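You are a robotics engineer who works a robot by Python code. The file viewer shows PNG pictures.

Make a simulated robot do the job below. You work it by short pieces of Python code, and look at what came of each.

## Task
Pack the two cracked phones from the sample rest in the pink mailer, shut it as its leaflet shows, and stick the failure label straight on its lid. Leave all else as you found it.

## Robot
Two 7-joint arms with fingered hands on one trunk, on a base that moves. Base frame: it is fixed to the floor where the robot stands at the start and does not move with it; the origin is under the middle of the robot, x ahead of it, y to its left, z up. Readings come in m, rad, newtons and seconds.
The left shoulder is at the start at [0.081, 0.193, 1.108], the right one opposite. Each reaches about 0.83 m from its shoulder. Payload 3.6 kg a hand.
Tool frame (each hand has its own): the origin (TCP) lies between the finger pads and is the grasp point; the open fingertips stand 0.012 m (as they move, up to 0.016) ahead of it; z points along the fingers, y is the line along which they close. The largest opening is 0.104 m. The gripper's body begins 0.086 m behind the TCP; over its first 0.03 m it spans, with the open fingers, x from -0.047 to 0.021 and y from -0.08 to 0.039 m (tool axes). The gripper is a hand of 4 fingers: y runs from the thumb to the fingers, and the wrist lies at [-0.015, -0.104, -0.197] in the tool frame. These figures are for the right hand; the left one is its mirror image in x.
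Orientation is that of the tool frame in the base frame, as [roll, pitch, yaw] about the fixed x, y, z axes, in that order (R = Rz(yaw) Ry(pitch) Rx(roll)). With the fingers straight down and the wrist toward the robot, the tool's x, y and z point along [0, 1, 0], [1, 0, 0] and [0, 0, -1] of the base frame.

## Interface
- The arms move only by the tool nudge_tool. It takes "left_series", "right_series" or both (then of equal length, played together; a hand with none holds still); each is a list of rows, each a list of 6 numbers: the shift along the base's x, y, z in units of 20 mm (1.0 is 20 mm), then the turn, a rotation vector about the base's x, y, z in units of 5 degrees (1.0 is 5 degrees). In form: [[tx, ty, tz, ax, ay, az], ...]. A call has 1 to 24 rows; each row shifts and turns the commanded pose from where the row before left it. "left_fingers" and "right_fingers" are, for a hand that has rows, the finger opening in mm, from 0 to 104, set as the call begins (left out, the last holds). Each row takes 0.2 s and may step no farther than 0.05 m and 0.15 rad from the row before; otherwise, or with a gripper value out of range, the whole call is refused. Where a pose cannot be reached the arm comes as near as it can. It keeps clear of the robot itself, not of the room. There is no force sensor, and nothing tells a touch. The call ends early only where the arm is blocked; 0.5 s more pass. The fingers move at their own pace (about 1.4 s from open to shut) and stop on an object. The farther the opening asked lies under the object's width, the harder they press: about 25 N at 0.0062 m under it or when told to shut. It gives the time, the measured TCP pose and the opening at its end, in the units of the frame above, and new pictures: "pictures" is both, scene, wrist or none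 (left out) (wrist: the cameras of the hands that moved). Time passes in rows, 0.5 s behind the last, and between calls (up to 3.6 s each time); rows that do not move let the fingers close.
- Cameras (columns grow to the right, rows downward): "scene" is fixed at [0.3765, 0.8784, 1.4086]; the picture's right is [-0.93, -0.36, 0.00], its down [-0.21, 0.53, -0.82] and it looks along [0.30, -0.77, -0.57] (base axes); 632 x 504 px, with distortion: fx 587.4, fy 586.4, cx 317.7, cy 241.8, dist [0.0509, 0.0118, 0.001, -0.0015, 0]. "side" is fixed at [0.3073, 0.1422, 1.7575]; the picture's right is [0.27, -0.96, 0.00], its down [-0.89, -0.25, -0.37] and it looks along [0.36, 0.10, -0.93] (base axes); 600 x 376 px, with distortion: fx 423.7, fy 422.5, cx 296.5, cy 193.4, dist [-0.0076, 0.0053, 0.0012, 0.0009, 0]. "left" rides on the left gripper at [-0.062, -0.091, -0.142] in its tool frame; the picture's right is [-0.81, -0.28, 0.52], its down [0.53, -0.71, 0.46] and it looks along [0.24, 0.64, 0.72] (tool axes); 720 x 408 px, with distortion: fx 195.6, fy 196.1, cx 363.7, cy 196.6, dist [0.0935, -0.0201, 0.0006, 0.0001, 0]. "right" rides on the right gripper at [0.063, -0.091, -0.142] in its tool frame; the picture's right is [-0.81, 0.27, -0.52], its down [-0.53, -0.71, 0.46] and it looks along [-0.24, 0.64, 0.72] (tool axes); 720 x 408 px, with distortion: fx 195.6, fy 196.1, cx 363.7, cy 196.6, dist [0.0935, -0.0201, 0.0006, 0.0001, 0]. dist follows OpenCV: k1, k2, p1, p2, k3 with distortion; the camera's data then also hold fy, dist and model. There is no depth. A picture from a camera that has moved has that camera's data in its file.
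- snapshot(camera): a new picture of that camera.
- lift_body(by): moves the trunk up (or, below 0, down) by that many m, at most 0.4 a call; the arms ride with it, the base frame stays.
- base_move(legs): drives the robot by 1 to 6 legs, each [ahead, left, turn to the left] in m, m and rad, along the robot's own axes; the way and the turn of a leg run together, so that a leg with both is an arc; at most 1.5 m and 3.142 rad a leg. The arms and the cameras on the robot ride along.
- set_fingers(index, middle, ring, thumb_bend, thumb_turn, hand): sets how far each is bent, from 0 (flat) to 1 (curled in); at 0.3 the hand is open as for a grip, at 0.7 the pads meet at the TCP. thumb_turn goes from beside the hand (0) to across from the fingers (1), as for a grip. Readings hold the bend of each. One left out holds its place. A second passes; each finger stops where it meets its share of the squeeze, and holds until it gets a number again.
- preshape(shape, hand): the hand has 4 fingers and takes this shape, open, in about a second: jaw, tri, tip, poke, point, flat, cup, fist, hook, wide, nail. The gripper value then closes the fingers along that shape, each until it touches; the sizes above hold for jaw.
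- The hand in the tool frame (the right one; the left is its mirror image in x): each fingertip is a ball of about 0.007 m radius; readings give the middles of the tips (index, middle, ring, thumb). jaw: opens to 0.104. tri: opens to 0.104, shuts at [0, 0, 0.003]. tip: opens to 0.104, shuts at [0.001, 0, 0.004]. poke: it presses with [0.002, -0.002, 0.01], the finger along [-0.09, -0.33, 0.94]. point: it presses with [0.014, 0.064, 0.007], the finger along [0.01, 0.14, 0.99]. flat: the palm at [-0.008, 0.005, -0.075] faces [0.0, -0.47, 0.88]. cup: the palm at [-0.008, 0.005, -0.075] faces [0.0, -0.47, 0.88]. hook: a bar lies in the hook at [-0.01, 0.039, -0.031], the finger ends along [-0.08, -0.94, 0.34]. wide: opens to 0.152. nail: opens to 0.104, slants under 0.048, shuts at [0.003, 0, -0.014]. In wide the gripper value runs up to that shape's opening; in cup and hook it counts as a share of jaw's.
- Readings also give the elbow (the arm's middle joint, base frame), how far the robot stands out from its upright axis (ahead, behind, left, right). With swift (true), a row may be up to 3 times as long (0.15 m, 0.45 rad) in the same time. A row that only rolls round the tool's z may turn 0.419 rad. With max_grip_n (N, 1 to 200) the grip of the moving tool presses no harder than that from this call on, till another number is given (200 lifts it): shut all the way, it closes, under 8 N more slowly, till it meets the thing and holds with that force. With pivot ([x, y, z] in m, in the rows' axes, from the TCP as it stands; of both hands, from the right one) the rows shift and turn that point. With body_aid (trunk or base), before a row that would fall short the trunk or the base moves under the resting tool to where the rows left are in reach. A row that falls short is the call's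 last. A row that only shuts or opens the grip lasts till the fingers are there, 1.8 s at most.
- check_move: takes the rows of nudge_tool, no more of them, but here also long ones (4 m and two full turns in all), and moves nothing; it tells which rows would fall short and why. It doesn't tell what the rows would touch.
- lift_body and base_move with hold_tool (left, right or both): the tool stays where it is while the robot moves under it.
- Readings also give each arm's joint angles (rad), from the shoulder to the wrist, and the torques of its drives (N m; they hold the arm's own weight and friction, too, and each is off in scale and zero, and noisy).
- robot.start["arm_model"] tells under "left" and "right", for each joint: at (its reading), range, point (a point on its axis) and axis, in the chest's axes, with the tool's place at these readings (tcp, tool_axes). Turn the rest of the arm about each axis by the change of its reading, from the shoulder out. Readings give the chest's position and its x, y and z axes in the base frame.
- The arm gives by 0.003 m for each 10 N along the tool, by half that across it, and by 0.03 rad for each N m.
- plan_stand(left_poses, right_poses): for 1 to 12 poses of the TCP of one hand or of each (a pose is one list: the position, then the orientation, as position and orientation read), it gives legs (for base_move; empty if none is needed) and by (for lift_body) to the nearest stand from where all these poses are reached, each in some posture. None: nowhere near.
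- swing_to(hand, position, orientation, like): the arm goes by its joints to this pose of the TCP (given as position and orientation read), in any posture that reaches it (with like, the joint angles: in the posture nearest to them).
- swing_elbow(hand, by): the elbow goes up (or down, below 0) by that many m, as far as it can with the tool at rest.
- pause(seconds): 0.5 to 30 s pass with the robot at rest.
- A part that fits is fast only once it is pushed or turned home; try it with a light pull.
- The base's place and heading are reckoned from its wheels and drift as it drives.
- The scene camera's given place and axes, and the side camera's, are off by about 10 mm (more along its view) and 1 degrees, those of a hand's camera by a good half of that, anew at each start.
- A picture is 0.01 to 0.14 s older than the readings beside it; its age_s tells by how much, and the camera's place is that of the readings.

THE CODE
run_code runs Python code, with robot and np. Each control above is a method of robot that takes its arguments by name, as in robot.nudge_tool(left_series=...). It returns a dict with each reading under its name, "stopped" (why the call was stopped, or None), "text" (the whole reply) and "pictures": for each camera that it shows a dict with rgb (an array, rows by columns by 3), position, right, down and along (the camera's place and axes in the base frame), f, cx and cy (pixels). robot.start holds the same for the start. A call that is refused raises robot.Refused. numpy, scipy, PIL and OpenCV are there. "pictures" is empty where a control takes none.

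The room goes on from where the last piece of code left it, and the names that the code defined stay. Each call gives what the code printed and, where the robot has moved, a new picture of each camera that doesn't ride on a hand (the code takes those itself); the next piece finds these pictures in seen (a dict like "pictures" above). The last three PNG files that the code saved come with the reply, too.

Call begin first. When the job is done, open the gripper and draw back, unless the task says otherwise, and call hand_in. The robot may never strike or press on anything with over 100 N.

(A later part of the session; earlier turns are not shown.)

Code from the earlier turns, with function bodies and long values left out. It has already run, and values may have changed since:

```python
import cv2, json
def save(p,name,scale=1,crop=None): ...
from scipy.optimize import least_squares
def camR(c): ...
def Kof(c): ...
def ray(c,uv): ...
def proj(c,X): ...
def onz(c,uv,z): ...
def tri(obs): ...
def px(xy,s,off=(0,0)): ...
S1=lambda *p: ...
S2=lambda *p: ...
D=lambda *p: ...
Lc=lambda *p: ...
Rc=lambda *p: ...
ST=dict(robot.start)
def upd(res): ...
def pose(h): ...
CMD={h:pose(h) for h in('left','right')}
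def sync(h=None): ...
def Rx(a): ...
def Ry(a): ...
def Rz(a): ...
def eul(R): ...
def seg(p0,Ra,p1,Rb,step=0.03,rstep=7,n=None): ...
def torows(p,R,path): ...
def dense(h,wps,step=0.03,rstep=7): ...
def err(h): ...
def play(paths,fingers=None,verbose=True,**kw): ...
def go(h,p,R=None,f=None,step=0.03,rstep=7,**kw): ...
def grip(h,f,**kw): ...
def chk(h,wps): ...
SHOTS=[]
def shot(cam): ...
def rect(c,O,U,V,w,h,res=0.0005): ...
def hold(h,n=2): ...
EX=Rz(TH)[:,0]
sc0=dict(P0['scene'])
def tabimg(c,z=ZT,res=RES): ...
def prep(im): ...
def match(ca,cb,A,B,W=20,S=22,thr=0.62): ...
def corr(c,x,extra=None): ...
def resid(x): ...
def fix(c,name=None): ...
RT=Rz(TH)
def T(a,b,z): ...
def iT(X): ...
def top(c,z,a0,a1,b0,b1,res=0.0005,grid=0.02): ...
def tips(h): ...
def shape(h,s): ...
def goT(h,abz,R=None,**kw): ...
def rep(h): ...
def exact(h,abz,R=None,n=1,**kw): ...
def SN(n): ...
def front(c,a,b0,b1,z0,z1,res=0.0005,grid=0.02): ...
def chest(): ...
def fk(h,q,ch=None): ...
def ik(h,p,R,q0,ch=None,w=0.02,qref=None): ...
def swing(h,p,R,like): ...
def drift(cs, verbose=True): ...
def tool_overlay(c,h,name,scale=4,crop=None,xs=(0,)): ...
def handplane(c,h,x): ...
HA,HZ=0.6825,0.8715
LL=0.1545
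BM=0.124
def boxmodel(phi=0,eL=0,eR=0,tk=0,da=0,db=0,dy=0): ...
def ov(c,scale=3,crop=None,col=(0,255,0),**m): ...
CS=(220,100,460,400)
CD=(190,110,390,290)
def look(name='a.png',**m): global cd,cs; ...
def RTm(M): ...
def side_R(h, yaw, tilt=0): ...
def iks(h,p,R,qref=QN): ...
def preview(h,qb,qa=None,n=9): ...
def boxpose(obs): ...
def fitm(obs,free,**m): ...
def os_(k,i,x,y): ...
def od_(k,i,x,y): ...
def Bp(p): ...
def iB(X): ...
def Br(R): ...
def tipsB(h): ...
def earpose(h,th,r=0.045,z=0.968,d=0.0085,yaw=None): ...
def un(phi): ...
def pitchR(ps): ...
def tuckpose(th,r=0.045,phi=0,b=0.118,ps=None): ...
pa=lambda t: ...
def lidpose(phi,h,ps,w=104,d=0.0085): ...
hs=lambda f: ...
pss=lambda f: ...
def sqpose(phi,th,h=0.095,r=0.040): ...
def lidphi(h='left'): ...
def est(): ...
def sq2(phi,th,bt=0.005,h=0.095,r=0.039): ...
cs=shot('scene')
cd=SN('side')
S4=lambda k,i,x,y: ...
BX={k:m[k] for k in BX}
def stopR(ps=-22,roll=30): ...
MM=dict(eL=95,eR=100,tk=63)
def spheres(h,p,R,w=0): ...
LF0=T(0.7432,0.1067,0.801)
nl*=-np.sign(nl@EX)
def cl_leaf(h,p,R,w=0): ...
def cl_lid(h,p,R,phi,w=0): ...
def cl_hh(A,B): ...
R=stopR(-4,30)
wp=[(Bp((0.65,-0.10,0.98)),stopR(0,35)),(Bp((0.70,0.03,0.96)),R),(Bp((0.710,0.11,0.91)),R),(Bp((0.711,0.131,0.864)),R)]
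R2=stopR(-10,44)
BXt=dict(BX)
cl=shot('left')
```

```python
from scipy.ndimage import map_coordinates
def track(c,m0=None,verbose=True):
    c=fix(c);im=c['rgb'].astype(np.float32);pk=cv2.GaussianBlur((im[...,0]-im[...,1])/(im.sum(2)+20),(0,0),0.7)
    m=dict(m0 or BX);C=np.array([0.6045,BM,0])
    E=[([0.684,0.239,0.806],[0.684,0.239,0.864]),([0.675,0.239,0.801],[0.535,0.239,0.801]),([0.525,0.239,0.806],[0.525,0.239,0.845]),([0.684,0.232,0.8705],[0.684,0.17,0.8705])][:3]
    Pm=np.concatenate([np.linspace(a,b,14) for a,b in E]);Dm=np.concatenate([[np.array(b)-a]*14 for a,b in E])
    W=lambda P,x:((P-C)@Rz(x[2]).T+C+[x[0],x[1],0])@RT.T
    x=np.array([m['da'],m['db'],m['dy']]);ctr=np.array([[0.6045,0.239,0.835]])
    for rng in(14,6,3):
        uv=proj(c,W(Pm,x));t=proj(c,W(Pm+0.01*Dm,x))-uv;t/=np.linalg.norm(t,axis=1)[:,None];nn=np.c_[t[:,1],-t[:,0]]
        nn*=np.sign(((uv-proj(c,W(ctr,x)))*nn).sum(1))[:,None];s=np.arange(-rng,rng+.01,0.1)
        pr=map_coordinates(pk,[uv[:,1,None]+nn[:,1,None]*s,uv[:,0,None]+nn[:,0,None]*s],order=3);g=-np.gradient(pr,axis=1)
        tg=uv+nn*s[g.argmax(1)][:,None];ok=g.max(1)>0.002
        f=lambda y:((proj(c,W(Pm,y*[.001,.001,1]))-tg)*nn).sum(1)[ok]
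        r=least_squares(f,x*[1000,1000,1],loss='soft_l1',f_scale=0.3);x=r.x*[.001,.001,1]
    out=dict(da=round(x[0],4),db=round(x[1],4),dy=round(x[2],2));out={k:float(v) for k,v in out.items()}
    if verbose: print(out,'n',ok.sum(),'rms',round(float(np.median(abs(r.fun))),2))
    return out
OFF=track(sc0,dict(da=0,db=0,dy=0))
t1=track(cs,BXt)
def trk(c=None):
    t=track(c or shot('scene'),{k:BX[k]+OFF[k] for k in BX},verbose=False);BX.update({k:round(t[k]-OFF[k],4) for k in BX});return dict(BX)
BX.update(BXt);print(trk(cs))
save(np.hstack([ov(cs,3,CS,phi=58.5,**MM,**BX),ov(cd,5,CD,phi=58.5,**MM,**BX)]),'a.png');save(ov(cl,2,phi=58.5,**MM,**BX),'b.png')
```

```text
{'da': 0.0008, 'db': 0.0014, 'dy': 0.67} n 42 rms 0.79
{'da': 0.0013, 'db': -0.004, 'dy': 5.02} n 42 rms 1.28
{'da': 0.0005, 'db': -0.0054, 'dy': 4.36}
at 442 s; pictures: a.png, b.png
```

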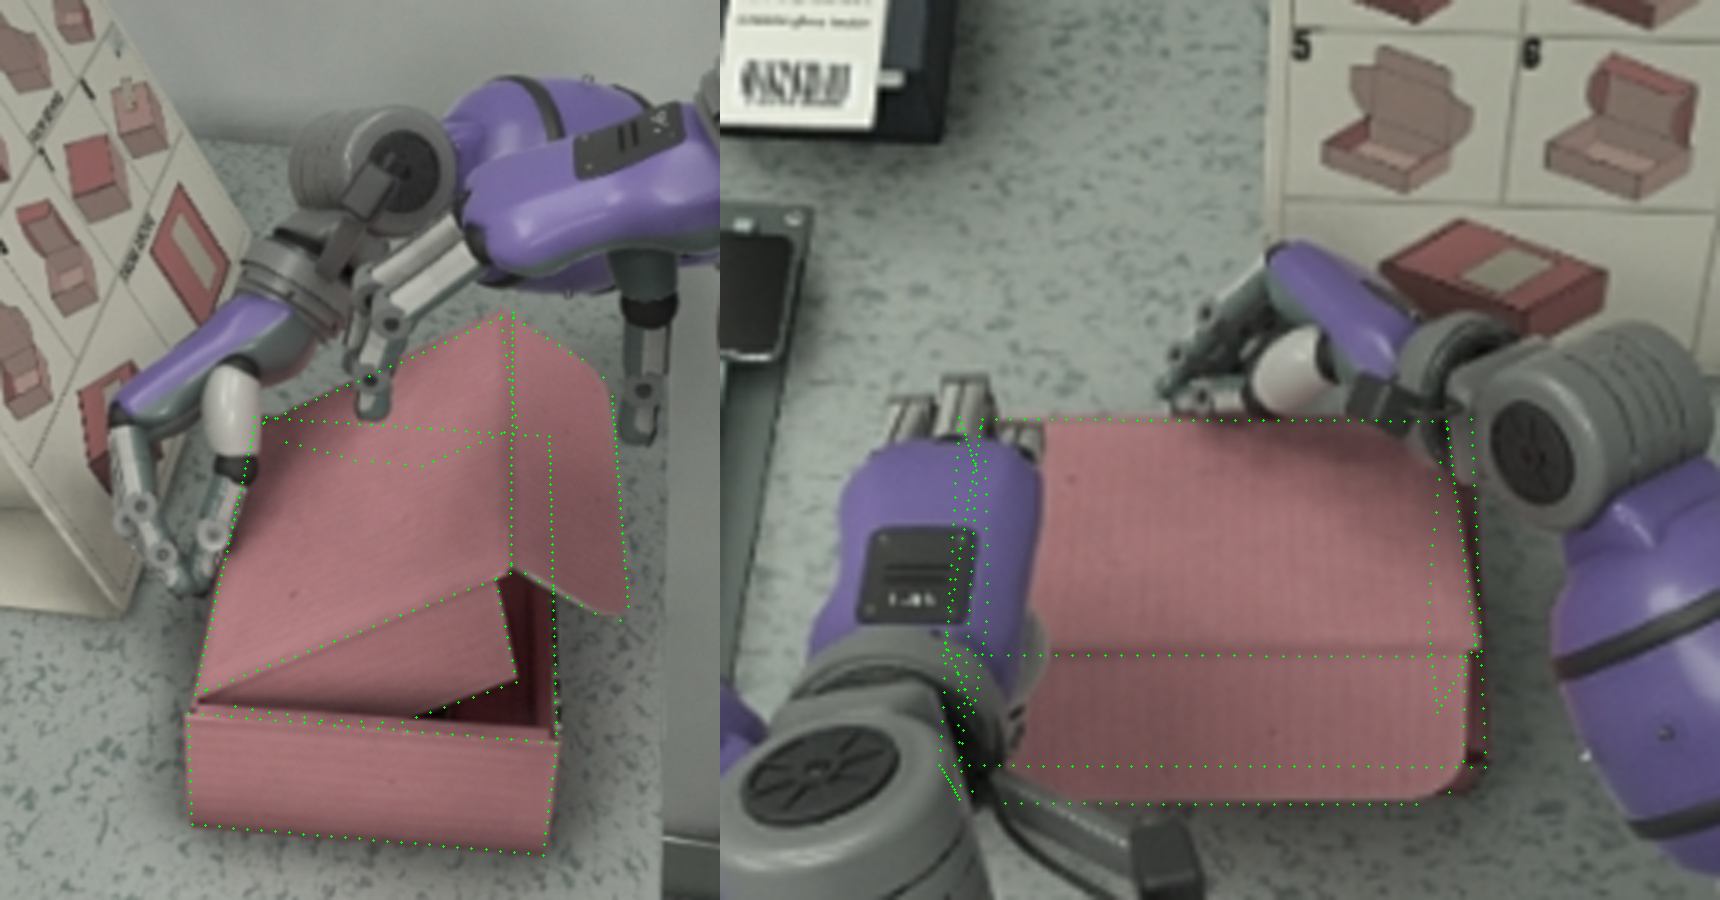

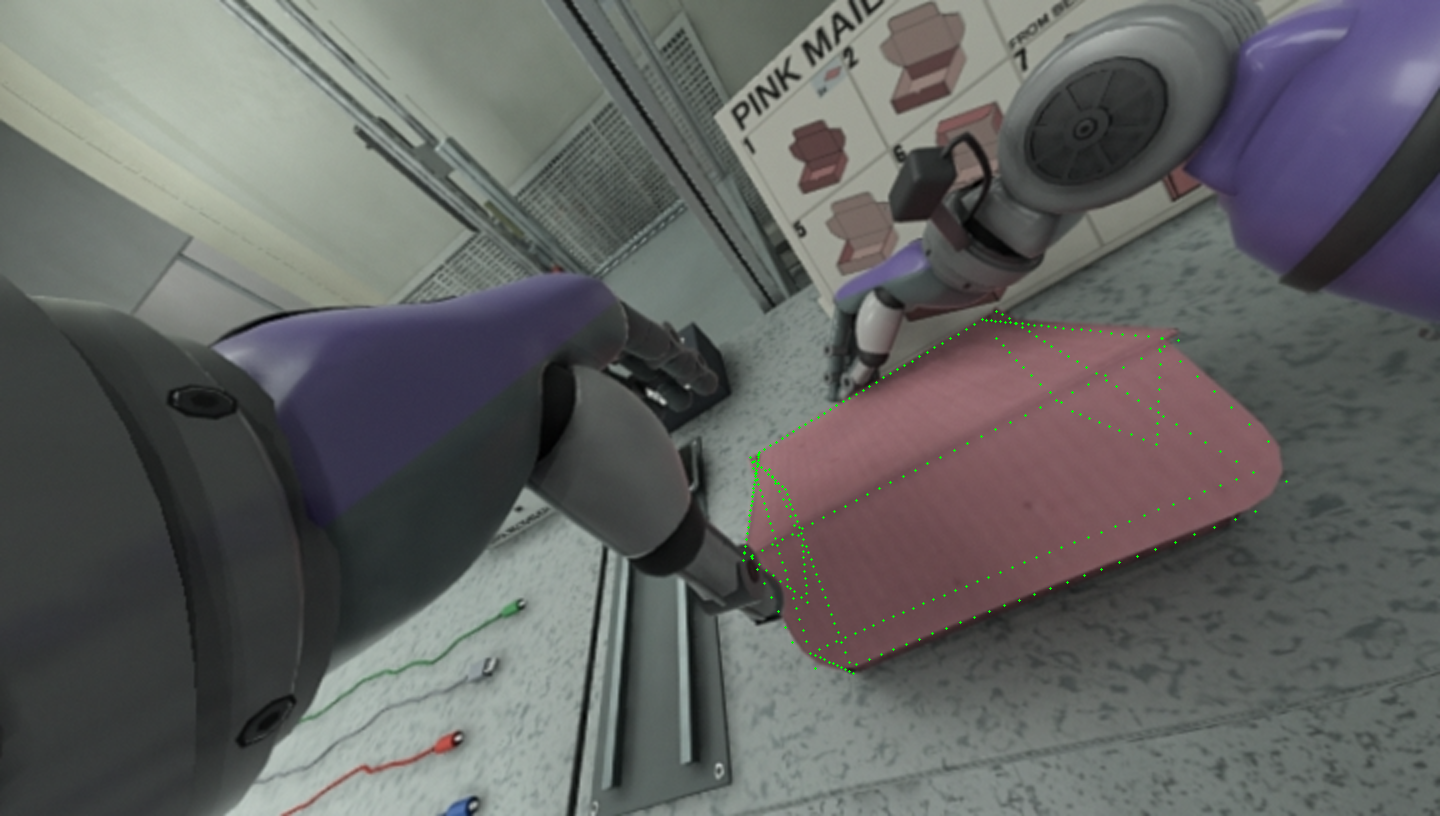

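```python
BC=0.125
p1,R1=lidpose(56,0.095,-9,90)
wp=[(p1+[0,0,0.05],R1),(p1,R1),sq2(57,78,0.002)[:2],sq2(57,111,0.003)[:2],sq2(72,111,0.003)[:2],lidpose(78,0.095,2,54),lidpose(90,0.10,-8,54)]
print(chk('left',wp));print([cl_hh(spheres('right',*pose('right')),spheres('left',*q,70)) for q in wp])
play({'left':dense('left',wp[:1],step=0.015,rstep=4)},{'left':90})
go('left',p1,R1,step=0.008);print(tipsB('left'),lidphi())
go('left',*lidpose(56,0.095,-8,83),f=83,verbose=False)
for th in (68,80,91):
    p,R,w=sq2(57,th,0.002);go('left',p,R,f=w,verbose=False,rstep=3);wl_=w;print(th,round(w,1),ST['left_grip_width'],trk(),est())
e=est();MM['tk']=e[1]
cs=SHOTS[-1];save(ov(cs,4,(240,180,460,400),phi=e[0],**MM,**BX),'a.png');save(ov(shot('right'),2,phi=e[0],**MM,**BX),'b.png');print(tipsB('right'))
```

```text
every row is in reach
left fingertips at the last pose, as now bent (base frame): [[0.565, 0.229, 0.879], [0.56, 0.245, 0.879], [0.557, 0.261, 0.883], [0.463, 0.207, 0.894]]
[(0.02, (23, 2)), (0.022, (23, 15)), (0.026, (23, 15)), (0.031, (23, 4)), (0.054, (27, 0)), (0.043, (23, 15)), (0.049, (23, 15))]
left t 443.2 p [0.524  0.222  0.9946] err [-0.8 -1.2  0.8] [ 0.1  0.2 -0. ] w 0.0909
left t 445.0 p [0.5228 0.223  0.9446] err [-2.  -0.2  0.8] [-0.   0.1 -0. ] w 0.0909
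[[0.6064 0.1192 0.9321]
 [0.6061 0.1362 0.932 ]
 [0.6067 0.1521 0.9361]
 [0.5032 0.1251 0.9504]] (array([56.5, 56.6, 54.5]), array([0.0973, 0.0975, 0.0996]))
68 76.8 0.0774 {'da': -0.0001, 'db': -0.0054, 'dy': 4.44} (np.float64(56.8), np.float64(66.9), np.float64(0.0403), array([0.5025, 0.9223]))
80 72.2 0.0748 {'da': 0.0, 'db': -0.0054, 'dy': 4.37} (np.float64(57.6), np.float64(74.2), np.float64(0.0405), array([0.5066, 0.9136]))
91 67.3 0.0664 {'da': 0.0003, 'db': -0.0054, 'dy': 4.4} (np.float64(57.6), np.float64(83.1), np.float64(0.0402), array([0.5134, 0.9071]))
[[0.7018 0.1425 0.8627]
 [0.6964 0.1295 0.8521]
 [0.6981 0.1146 0.8418]
 [0.6956 0.1351 0.8612]]
at 448 s; pictures: scene, side, a.png, b.png
```

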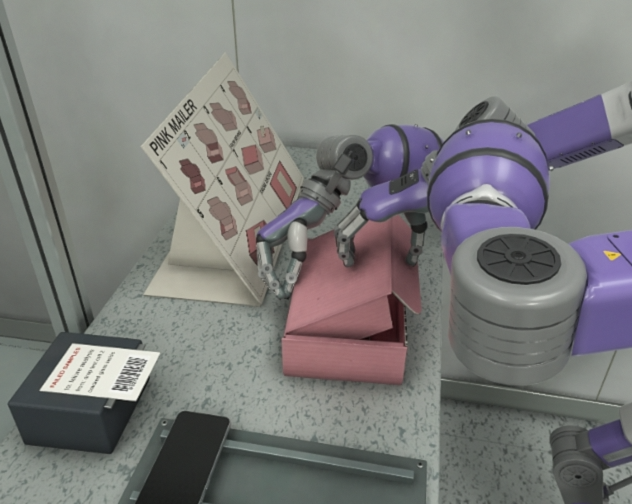

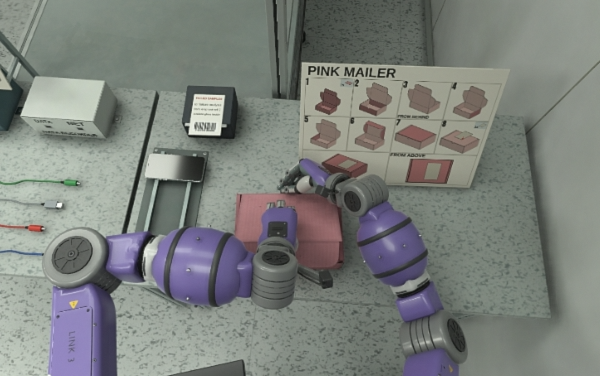

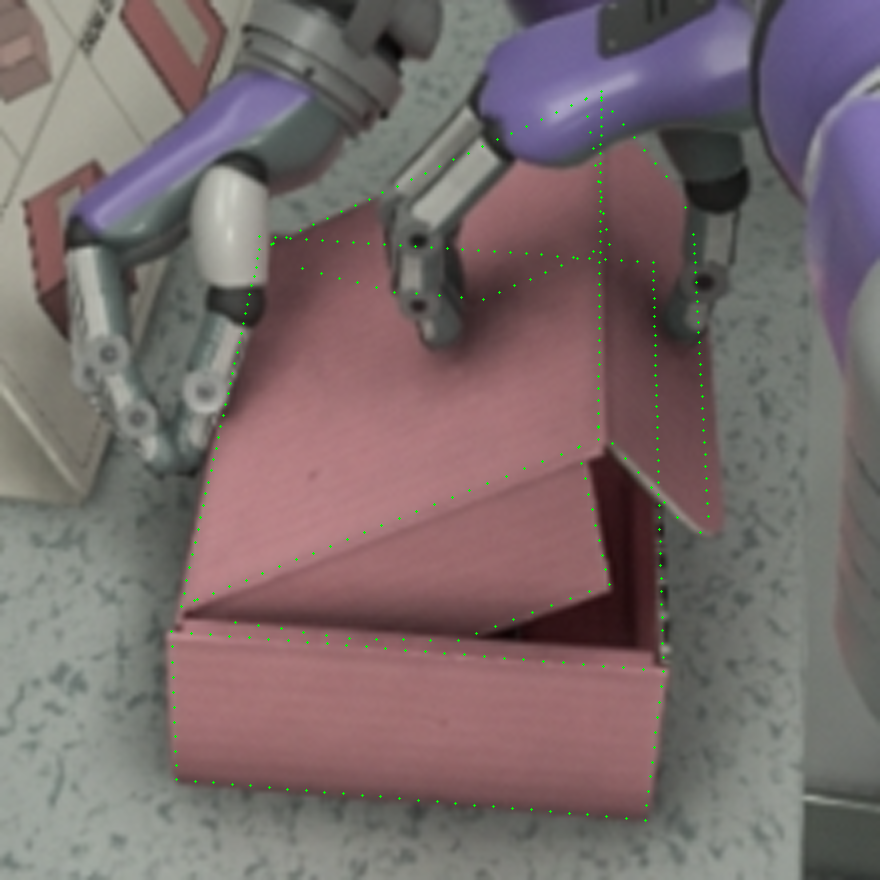

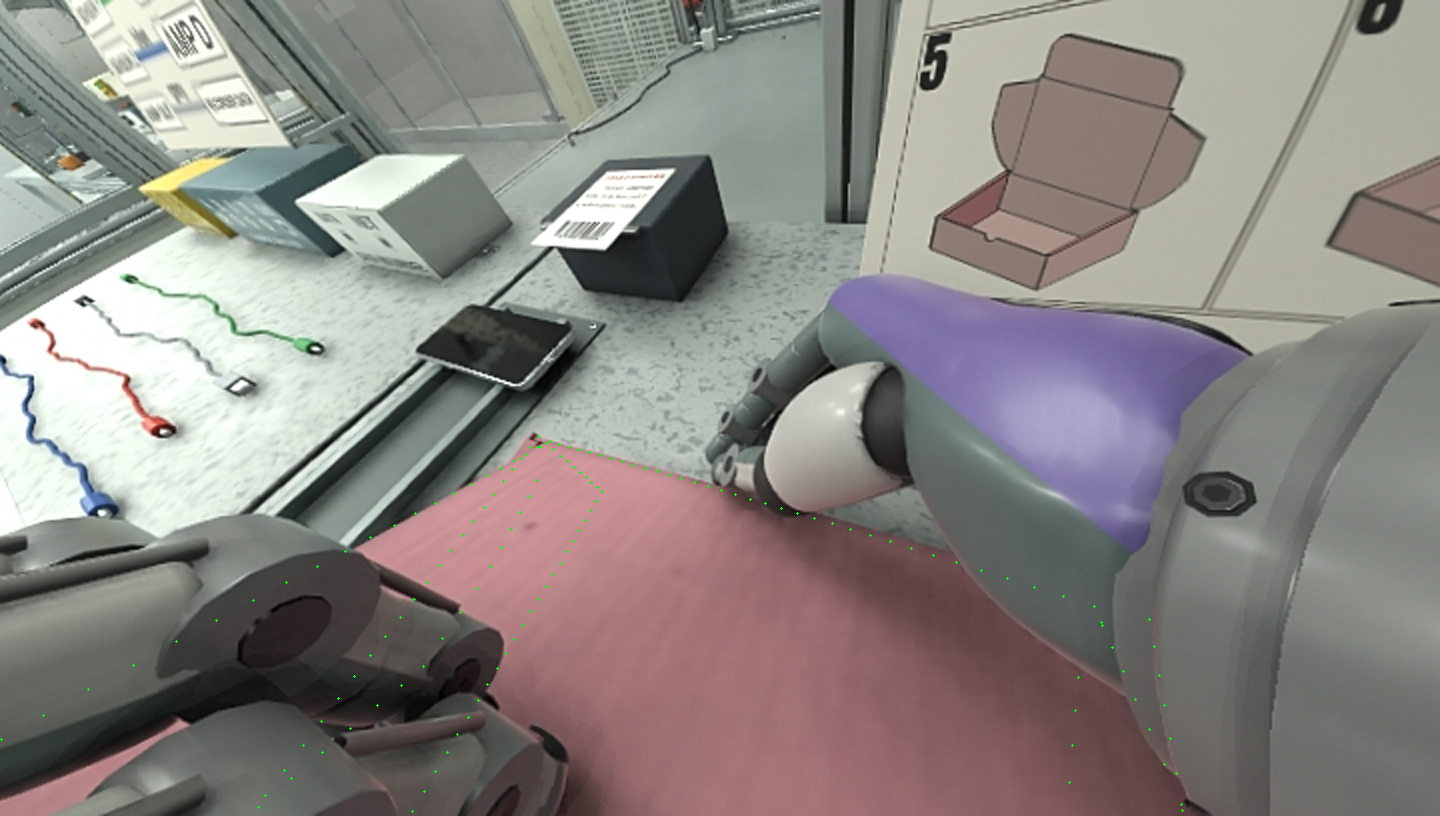

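```python
def est():
    t=tipsB('left');phi=lidphi()[0].max()+1.8;u,n=un(phi);C=np.array([HA,0,HZ])+LL*u;v=t[3]-C;r=np.hypot(v[0],v[2])
    dr=np.degrees(np.arctan2(-v[0],v[2]))%360+np.degrees(np.arcsin(0.0075/r));tip=C+0.061*un(dr)[0]
    return round(float(phi),1),round(float(dr-phi),1),round(float(r),4),np.round(tip[[0,2]],4)
print(est());bt=0.005
for th in (97,111):
    p,R,w=sq2(57,th,bt);go('left',p,R,f=w,verbose=False,rstep=3);wl_=w;print(th,round(w,1),ST['left_grip_width'],trk(),est())
for k in range(2):
    if est()[1]<107:
        bt+=max(0.0042,np.radians(111-est()[1])*0.039);p,R,w=sq2(57,111,bt);w=min(w,wl_-3.2);go('left',p,R,f=w,verbose=False,rstep=3);wl_=w;print('more',bt,round(w,1),ST['left_grip_width'],trk(),est())
cs0=SHOTS[-1];e0=est();B0=dict(BX)
if e0[1]>=106:
    play({'left':[sq2(f,111,bt)[:2] for f in np.arange(59.5,70.1,2.1)]});print(trk(),est())
cs=SHOTS[-1];cl=shot('left');e=est();print(e,ST['t'])
save(np.hstack([ov(cs0,4,(240,180,460,400),phi=e0[0],tk=e0[1],eL=95,eR=100,**B0),ov(cs,4,(240,180,460,400),phi=e[0],tk=e[1],eL=95,eR=100,**BX)]),'a.png');save(ov(cl,2),'b.png')
```

```text
(58.6, 80.8, 0.0376, array([0.5109, 0.9057]))
97 61.8 0.063 {'da': 0.0006, 'db': -0.0054, 'dy': 4.39} (58.5, 90.8, 0.0373, array([0.5196, 0.8998]))
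111 53.9 0.0602 {'da': 0.0004, 'db': -0.0054, 'dy': 4.32} (57.8, 99.6, 0.0409, array([0.5283, 0.8975]))
more 0.012759733854366795 46.9 0.0601 {'da': 0.0006, 'db': -0.0054, 'dy': 4.36} (57.9, 106.9, 0.0417, array([0.5356, 0.8947]))
more 0.016959733854366794 43.2 0.0601 {'da': 0.0002, 'db': -0.0055, 'dy': 4.34} (56.5, 111.2, 0.0453, array([0.5406, 0.8972]))
left t 453.9 p [0.5327 0.2251 0.9058] err [-3.6 -1.3  2.8] [-0.4  0.1 -0.2] w 0.059
{'da': 0.0003, 'db': -0.0055, 'dy': 4.26} (68.6, 112.2, 0.0452, array([0.5395, 0.8669]))
(68.6, 112.2, 0.0452, array([0.5395, 0.8669])) 453.9
at 454 s; pictures: scene, side, a.png, b.png
```

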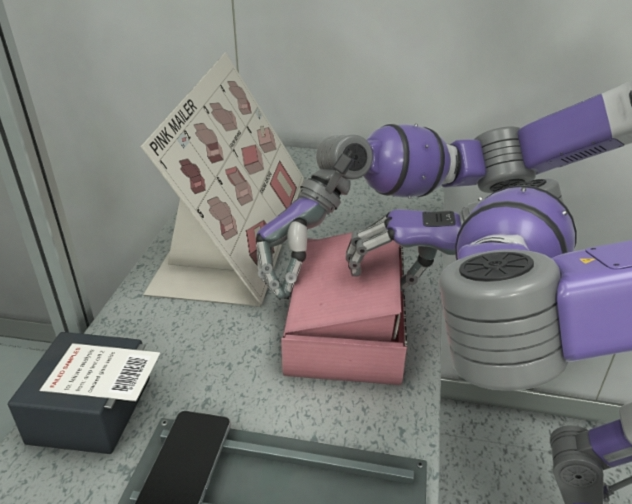

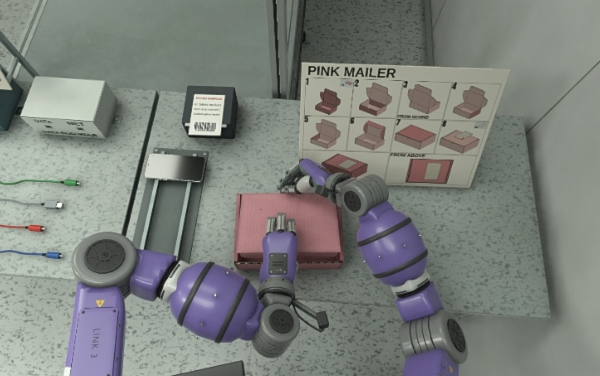

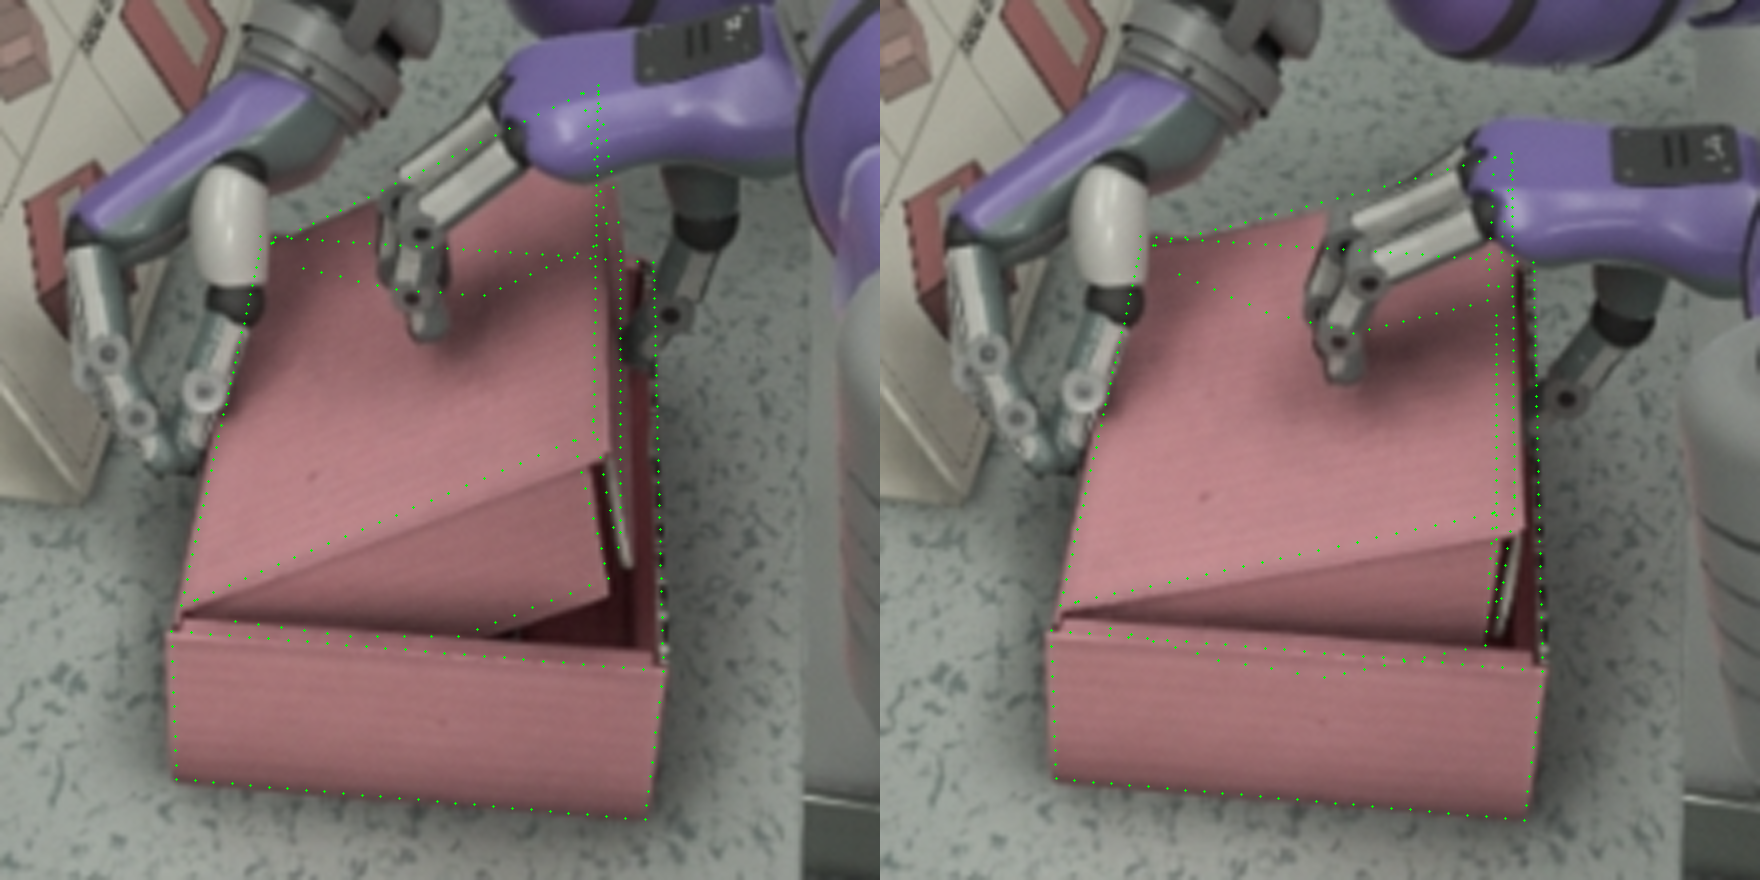

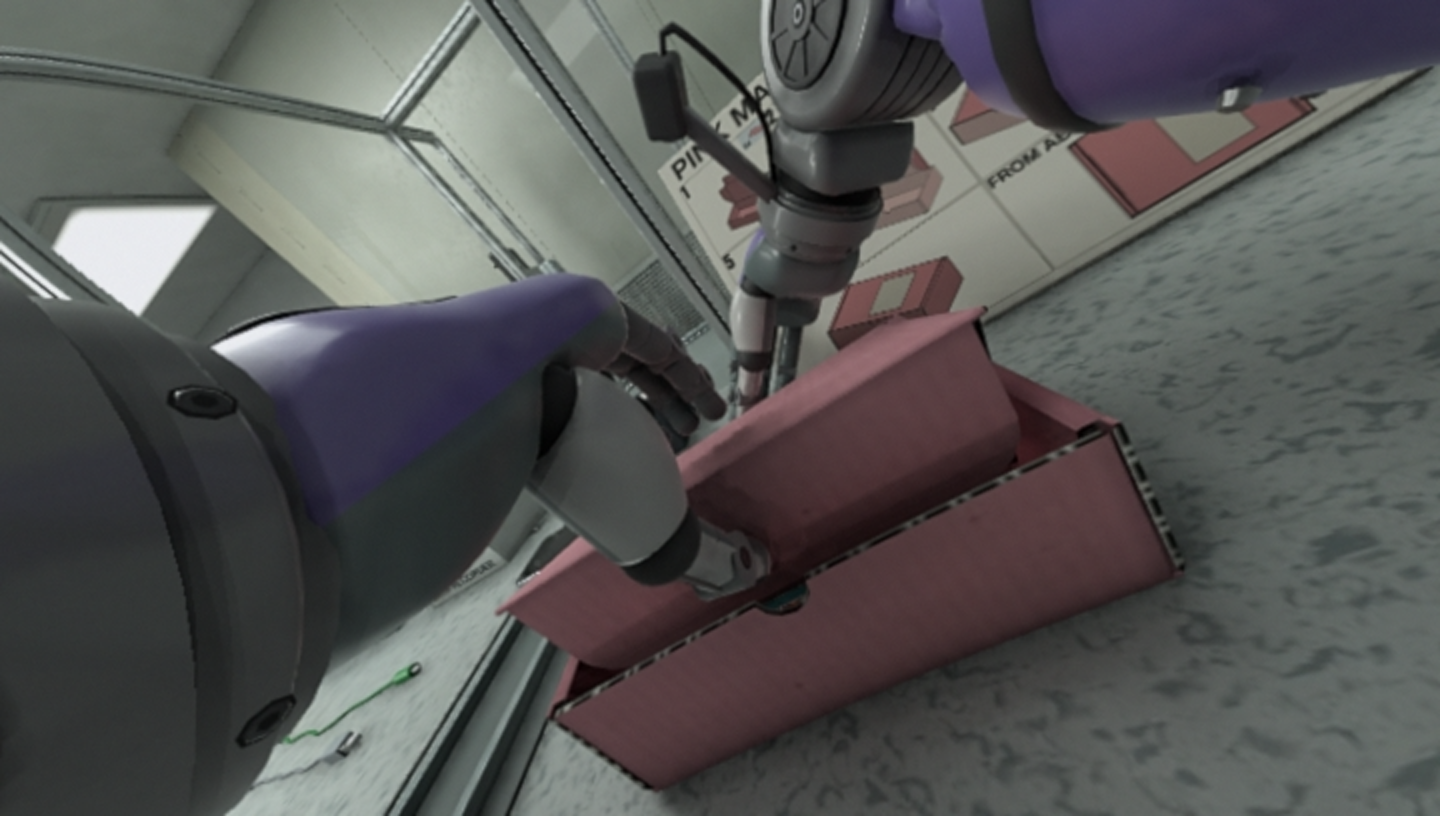

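```python
print(tipsB('left'),lidphi())
wp=[lidpose(74,0.092,14,64),lidpose(79,0.092,2,64),lidpose(86,0.094,-8,64)]
play({'left':dense('left',wp,step=0.004,rstep=4)},{'left':64});print(tipsB('left'),lidphi(),trk())
look(phi=88,tk=91,eL=95,eR=100,**BX);save(ov(shot('left'),2),'b.png')
```

```text
[[0.5956 0.1195 0.9181]
 [0.5989 0.136  0.919 ]
 [0.5952 0.1522 0.922 ]
 [0.5318 0.1239 0.8832]] (array([66.8, 65.4, 64.8]), array([0.0986, 0.0961, 0.1009]))
left t 458.8 p [0.5164 0.2218 0.8975] err [-1.9  0.4  1.6] [-0.  -0.3 -0.3] w 0.064
[[0.588  0.1197 0.8886]
 [0.5859 0.1364 0.8887]
 [0.5878 0.154  0.8916]
 [0.5097 0.1264 0.8999]] (array([84.8, 84.9, 83.1]), array([0.0961, 0.0981, 0.0968])) {'da': 0.0002, 'db': -0.0054, 'dy': 4.34}
at 459 s; pictures: scene, side, a.png, b.png
```

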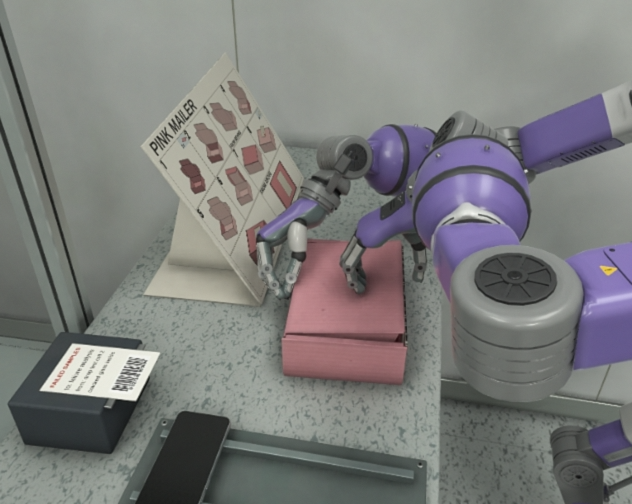

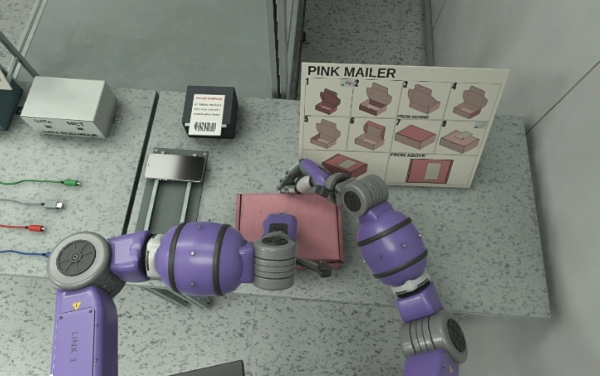

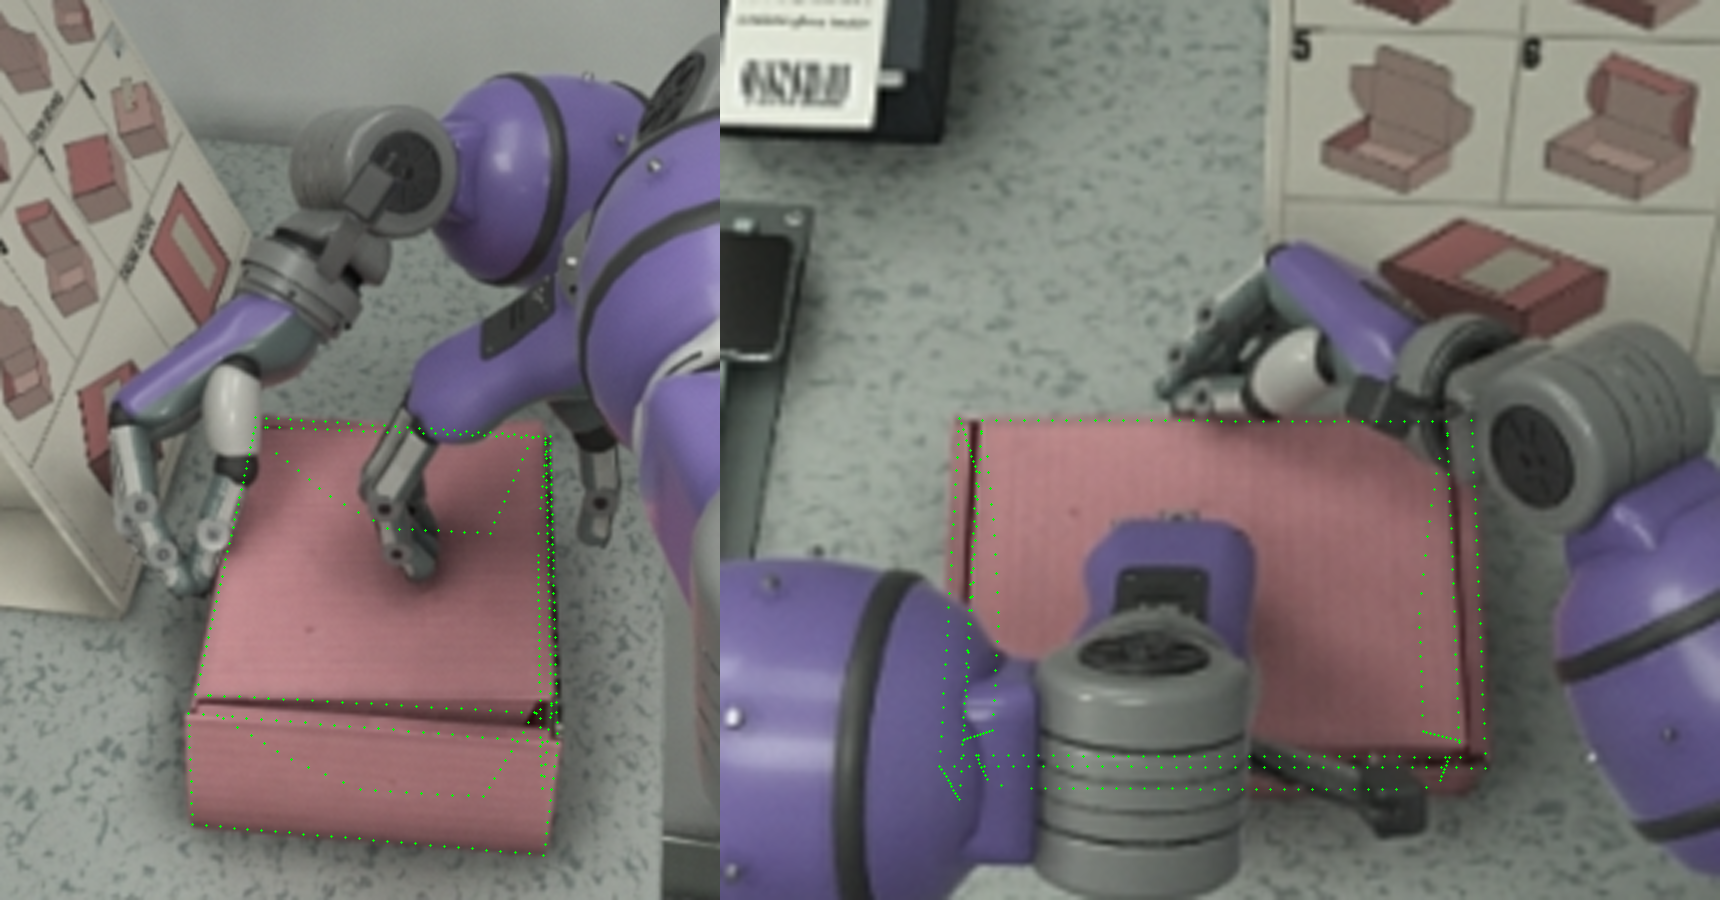

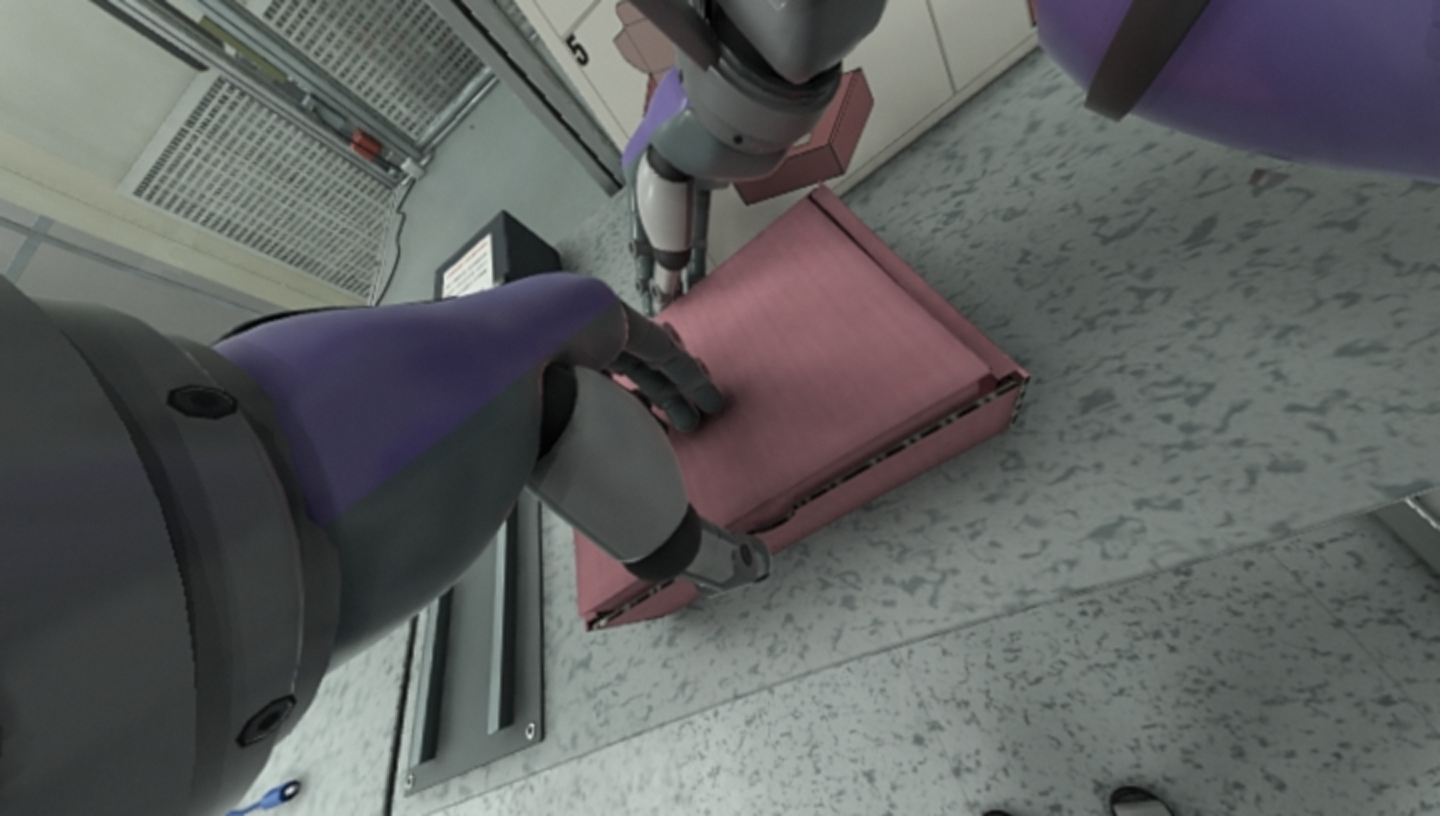

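```python
for k in range(4):
    go('left',CMD['left'][0]+[0,0,-0.004],step=0.002,verbose=False);print(np.round(iT(err('left')[0]),1),tipsB('left')[:,2],lidphi()[0],ST['left_joint torques'])
    if err('left')[0][2]>6: break
look(phi=90,tk=90,eL=95,eR=100,**BX);save(ov(shot('left'),2),'b.png')
```

```text
[-1.5  1.8  1.3] [0.8843 0.8844 0.8873 0.8956] [87.4 87.4 85.6] [14.78, -0.38, 5.79, 0.64, -0.56, 0.02, 0.04]
[-2.3 -0.2  1.4] [0.8804 0.8799 0.8835 0.8916] [89.8 90.1 87.9] [14.96, 0.37, 5.68, 0.94, -0.47, 0.05, 0.04]
[-0.9  0.4  1.9] [0.8769 0.8763 0.88   0.8881] [91.9 92.3 90. ] [15.13, 0.14, 5.89, 1.35, -0.51, 0.01, 0.03]
[-0.7  1.6  5.4] [0.8767 0.8764 0.8796 0.8873] [92.  92.2 90.2] [11.78, -0.16, 3.75, 1.3, 0.36, 0.17, 0.03]
at 462 s; pictures: scene, side, a.png, b.png
```

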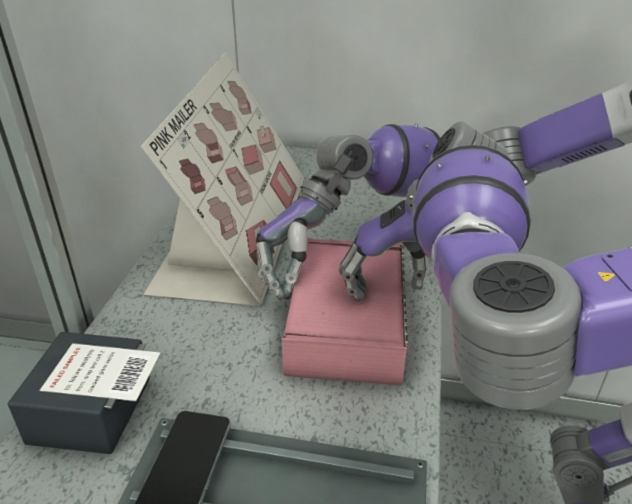

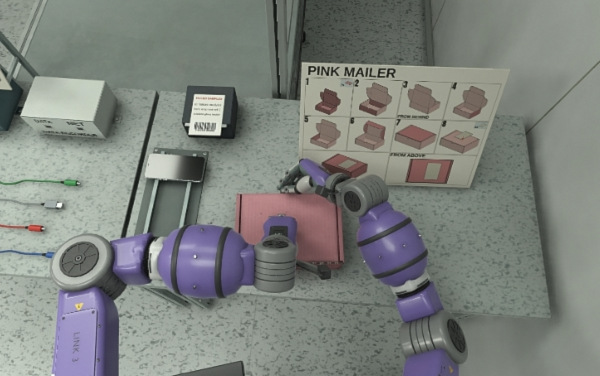

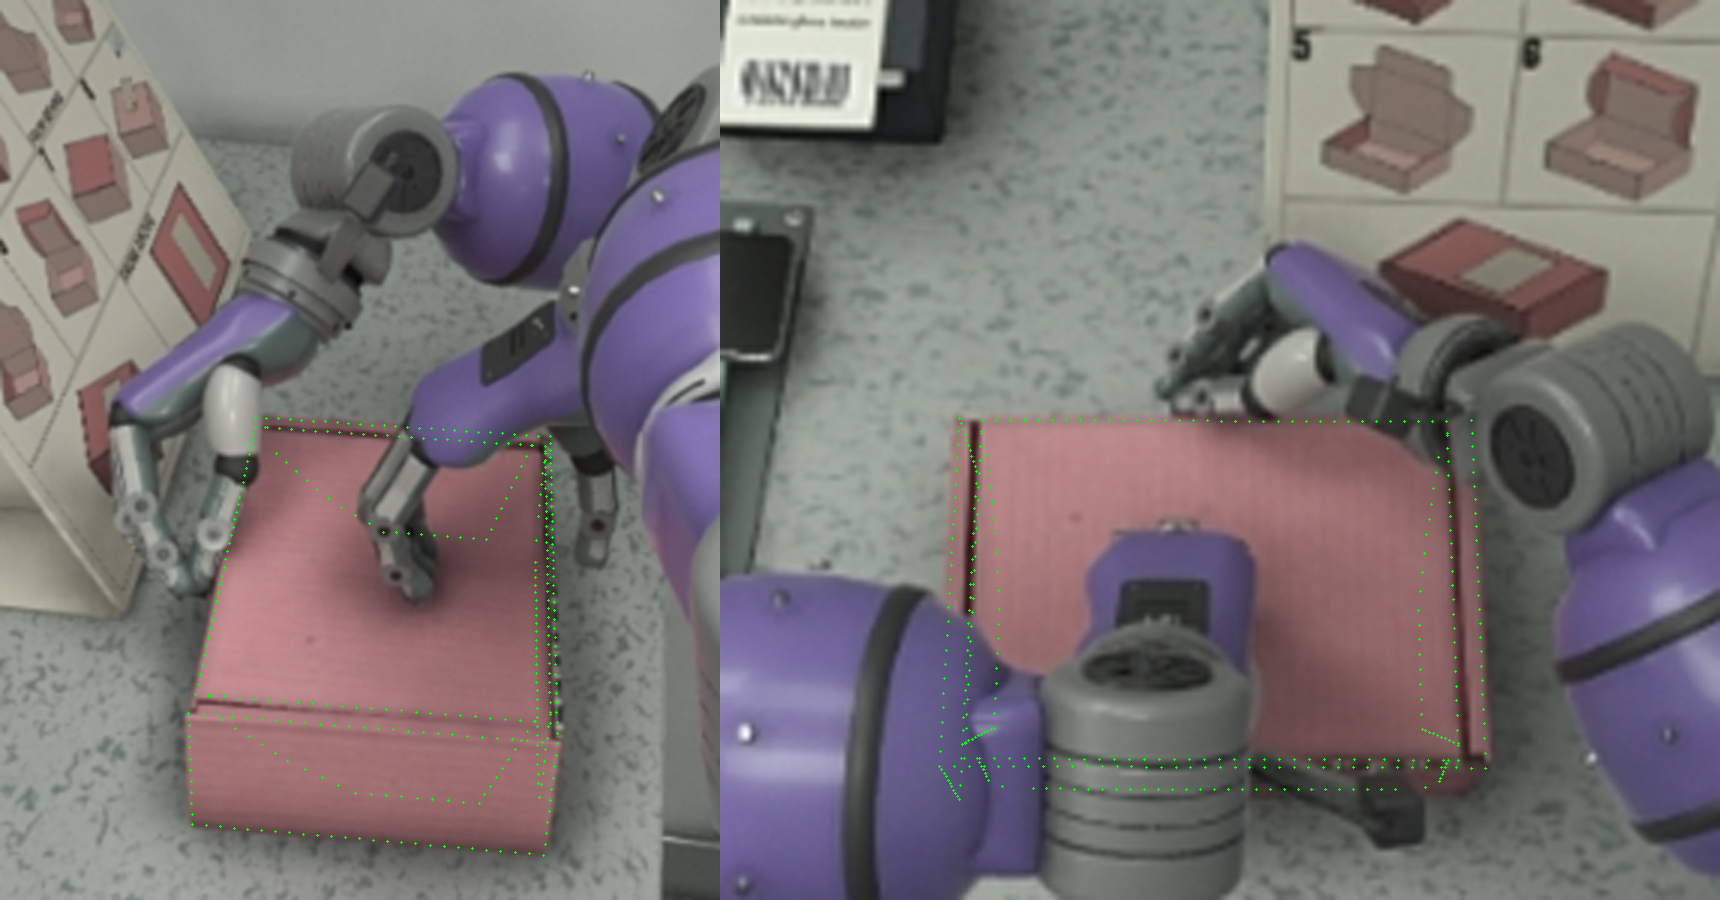

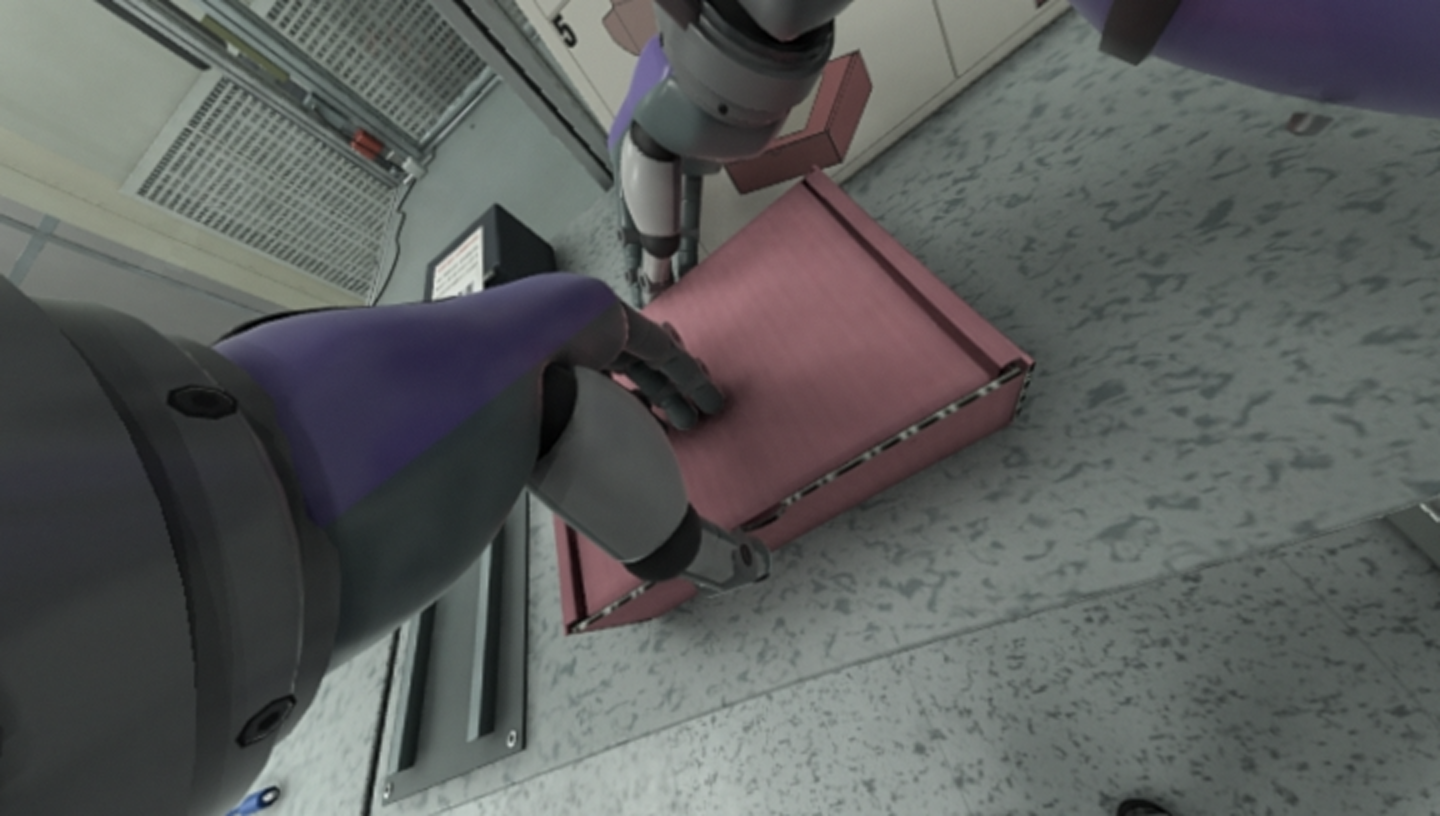

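```python
pR,RRc=CMD['right']
wp=[(pR+Bp((0.008,0,0))-Bp((0,0,0)),RRc),(Bp((0.712,0.10,0.91)),RRc),(Bp((0.70,0.0,0.96)),RRc),(Bp((0.62,-0.14,1.0)),stopR(5,25))]
print(chk('right',wp),[cl_leaf('right',*q) for q in wp])
play({'right':dense('right',wp,step=0.012,rstep=4)});rep('right')
upd(robot.pause(seconds=25))
go('left',CMD['left'][0]+[0,0,0.02],step=0.002)
go('left',CMD['left'][0]+[0,0,0.05],step=0.012)
upd(robot.pause(seconds=3))
look(phi=90,tk=90,eL=95,eR=100,**BX);save(ov(shot('left'),2),'b.png');print(trk(cs))
```

```text
every row is in reach
right fingertips at the last pose, as now bent (base frame): [[0.661, -0.005, 1.001], [0.659, -0.021, 0.995], [0.665, -0.038, 0.99], [0.656, -0.013, 1.001]] [0.028, 0.044, 0.077, 0.177]
right t 468.8 p [ 0.6537 -0.0137  1.003 ] err [-2.1  1.6  3. ] [ 0.  -0.1 -0. ] w 0.0
right t 468.8 T [ 0.6383 -0.1415  1.003 ] errT [-1.8  1.9  3. ] [-0.  -0.1 -0. ] w 0.0 elbowT [ 0.281 -0.337  1.04 ]
left t 496.1 p [0.5163 0.2202 0.9015] err [-2.  -1.2  1.6] [-0.  -0.3 -0.1] w 0.0641
left t 497.5 p [0.515  0.2221 0.9503] err [-3.3  0.7  0.4] [ 0.1 -0.3 -0.1] w 0.0641
{'da': 0.0005, 'db': -0.0055, 'dy': 4.52}
at 501 s; pictures: scene, side, a.png, b.png
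```

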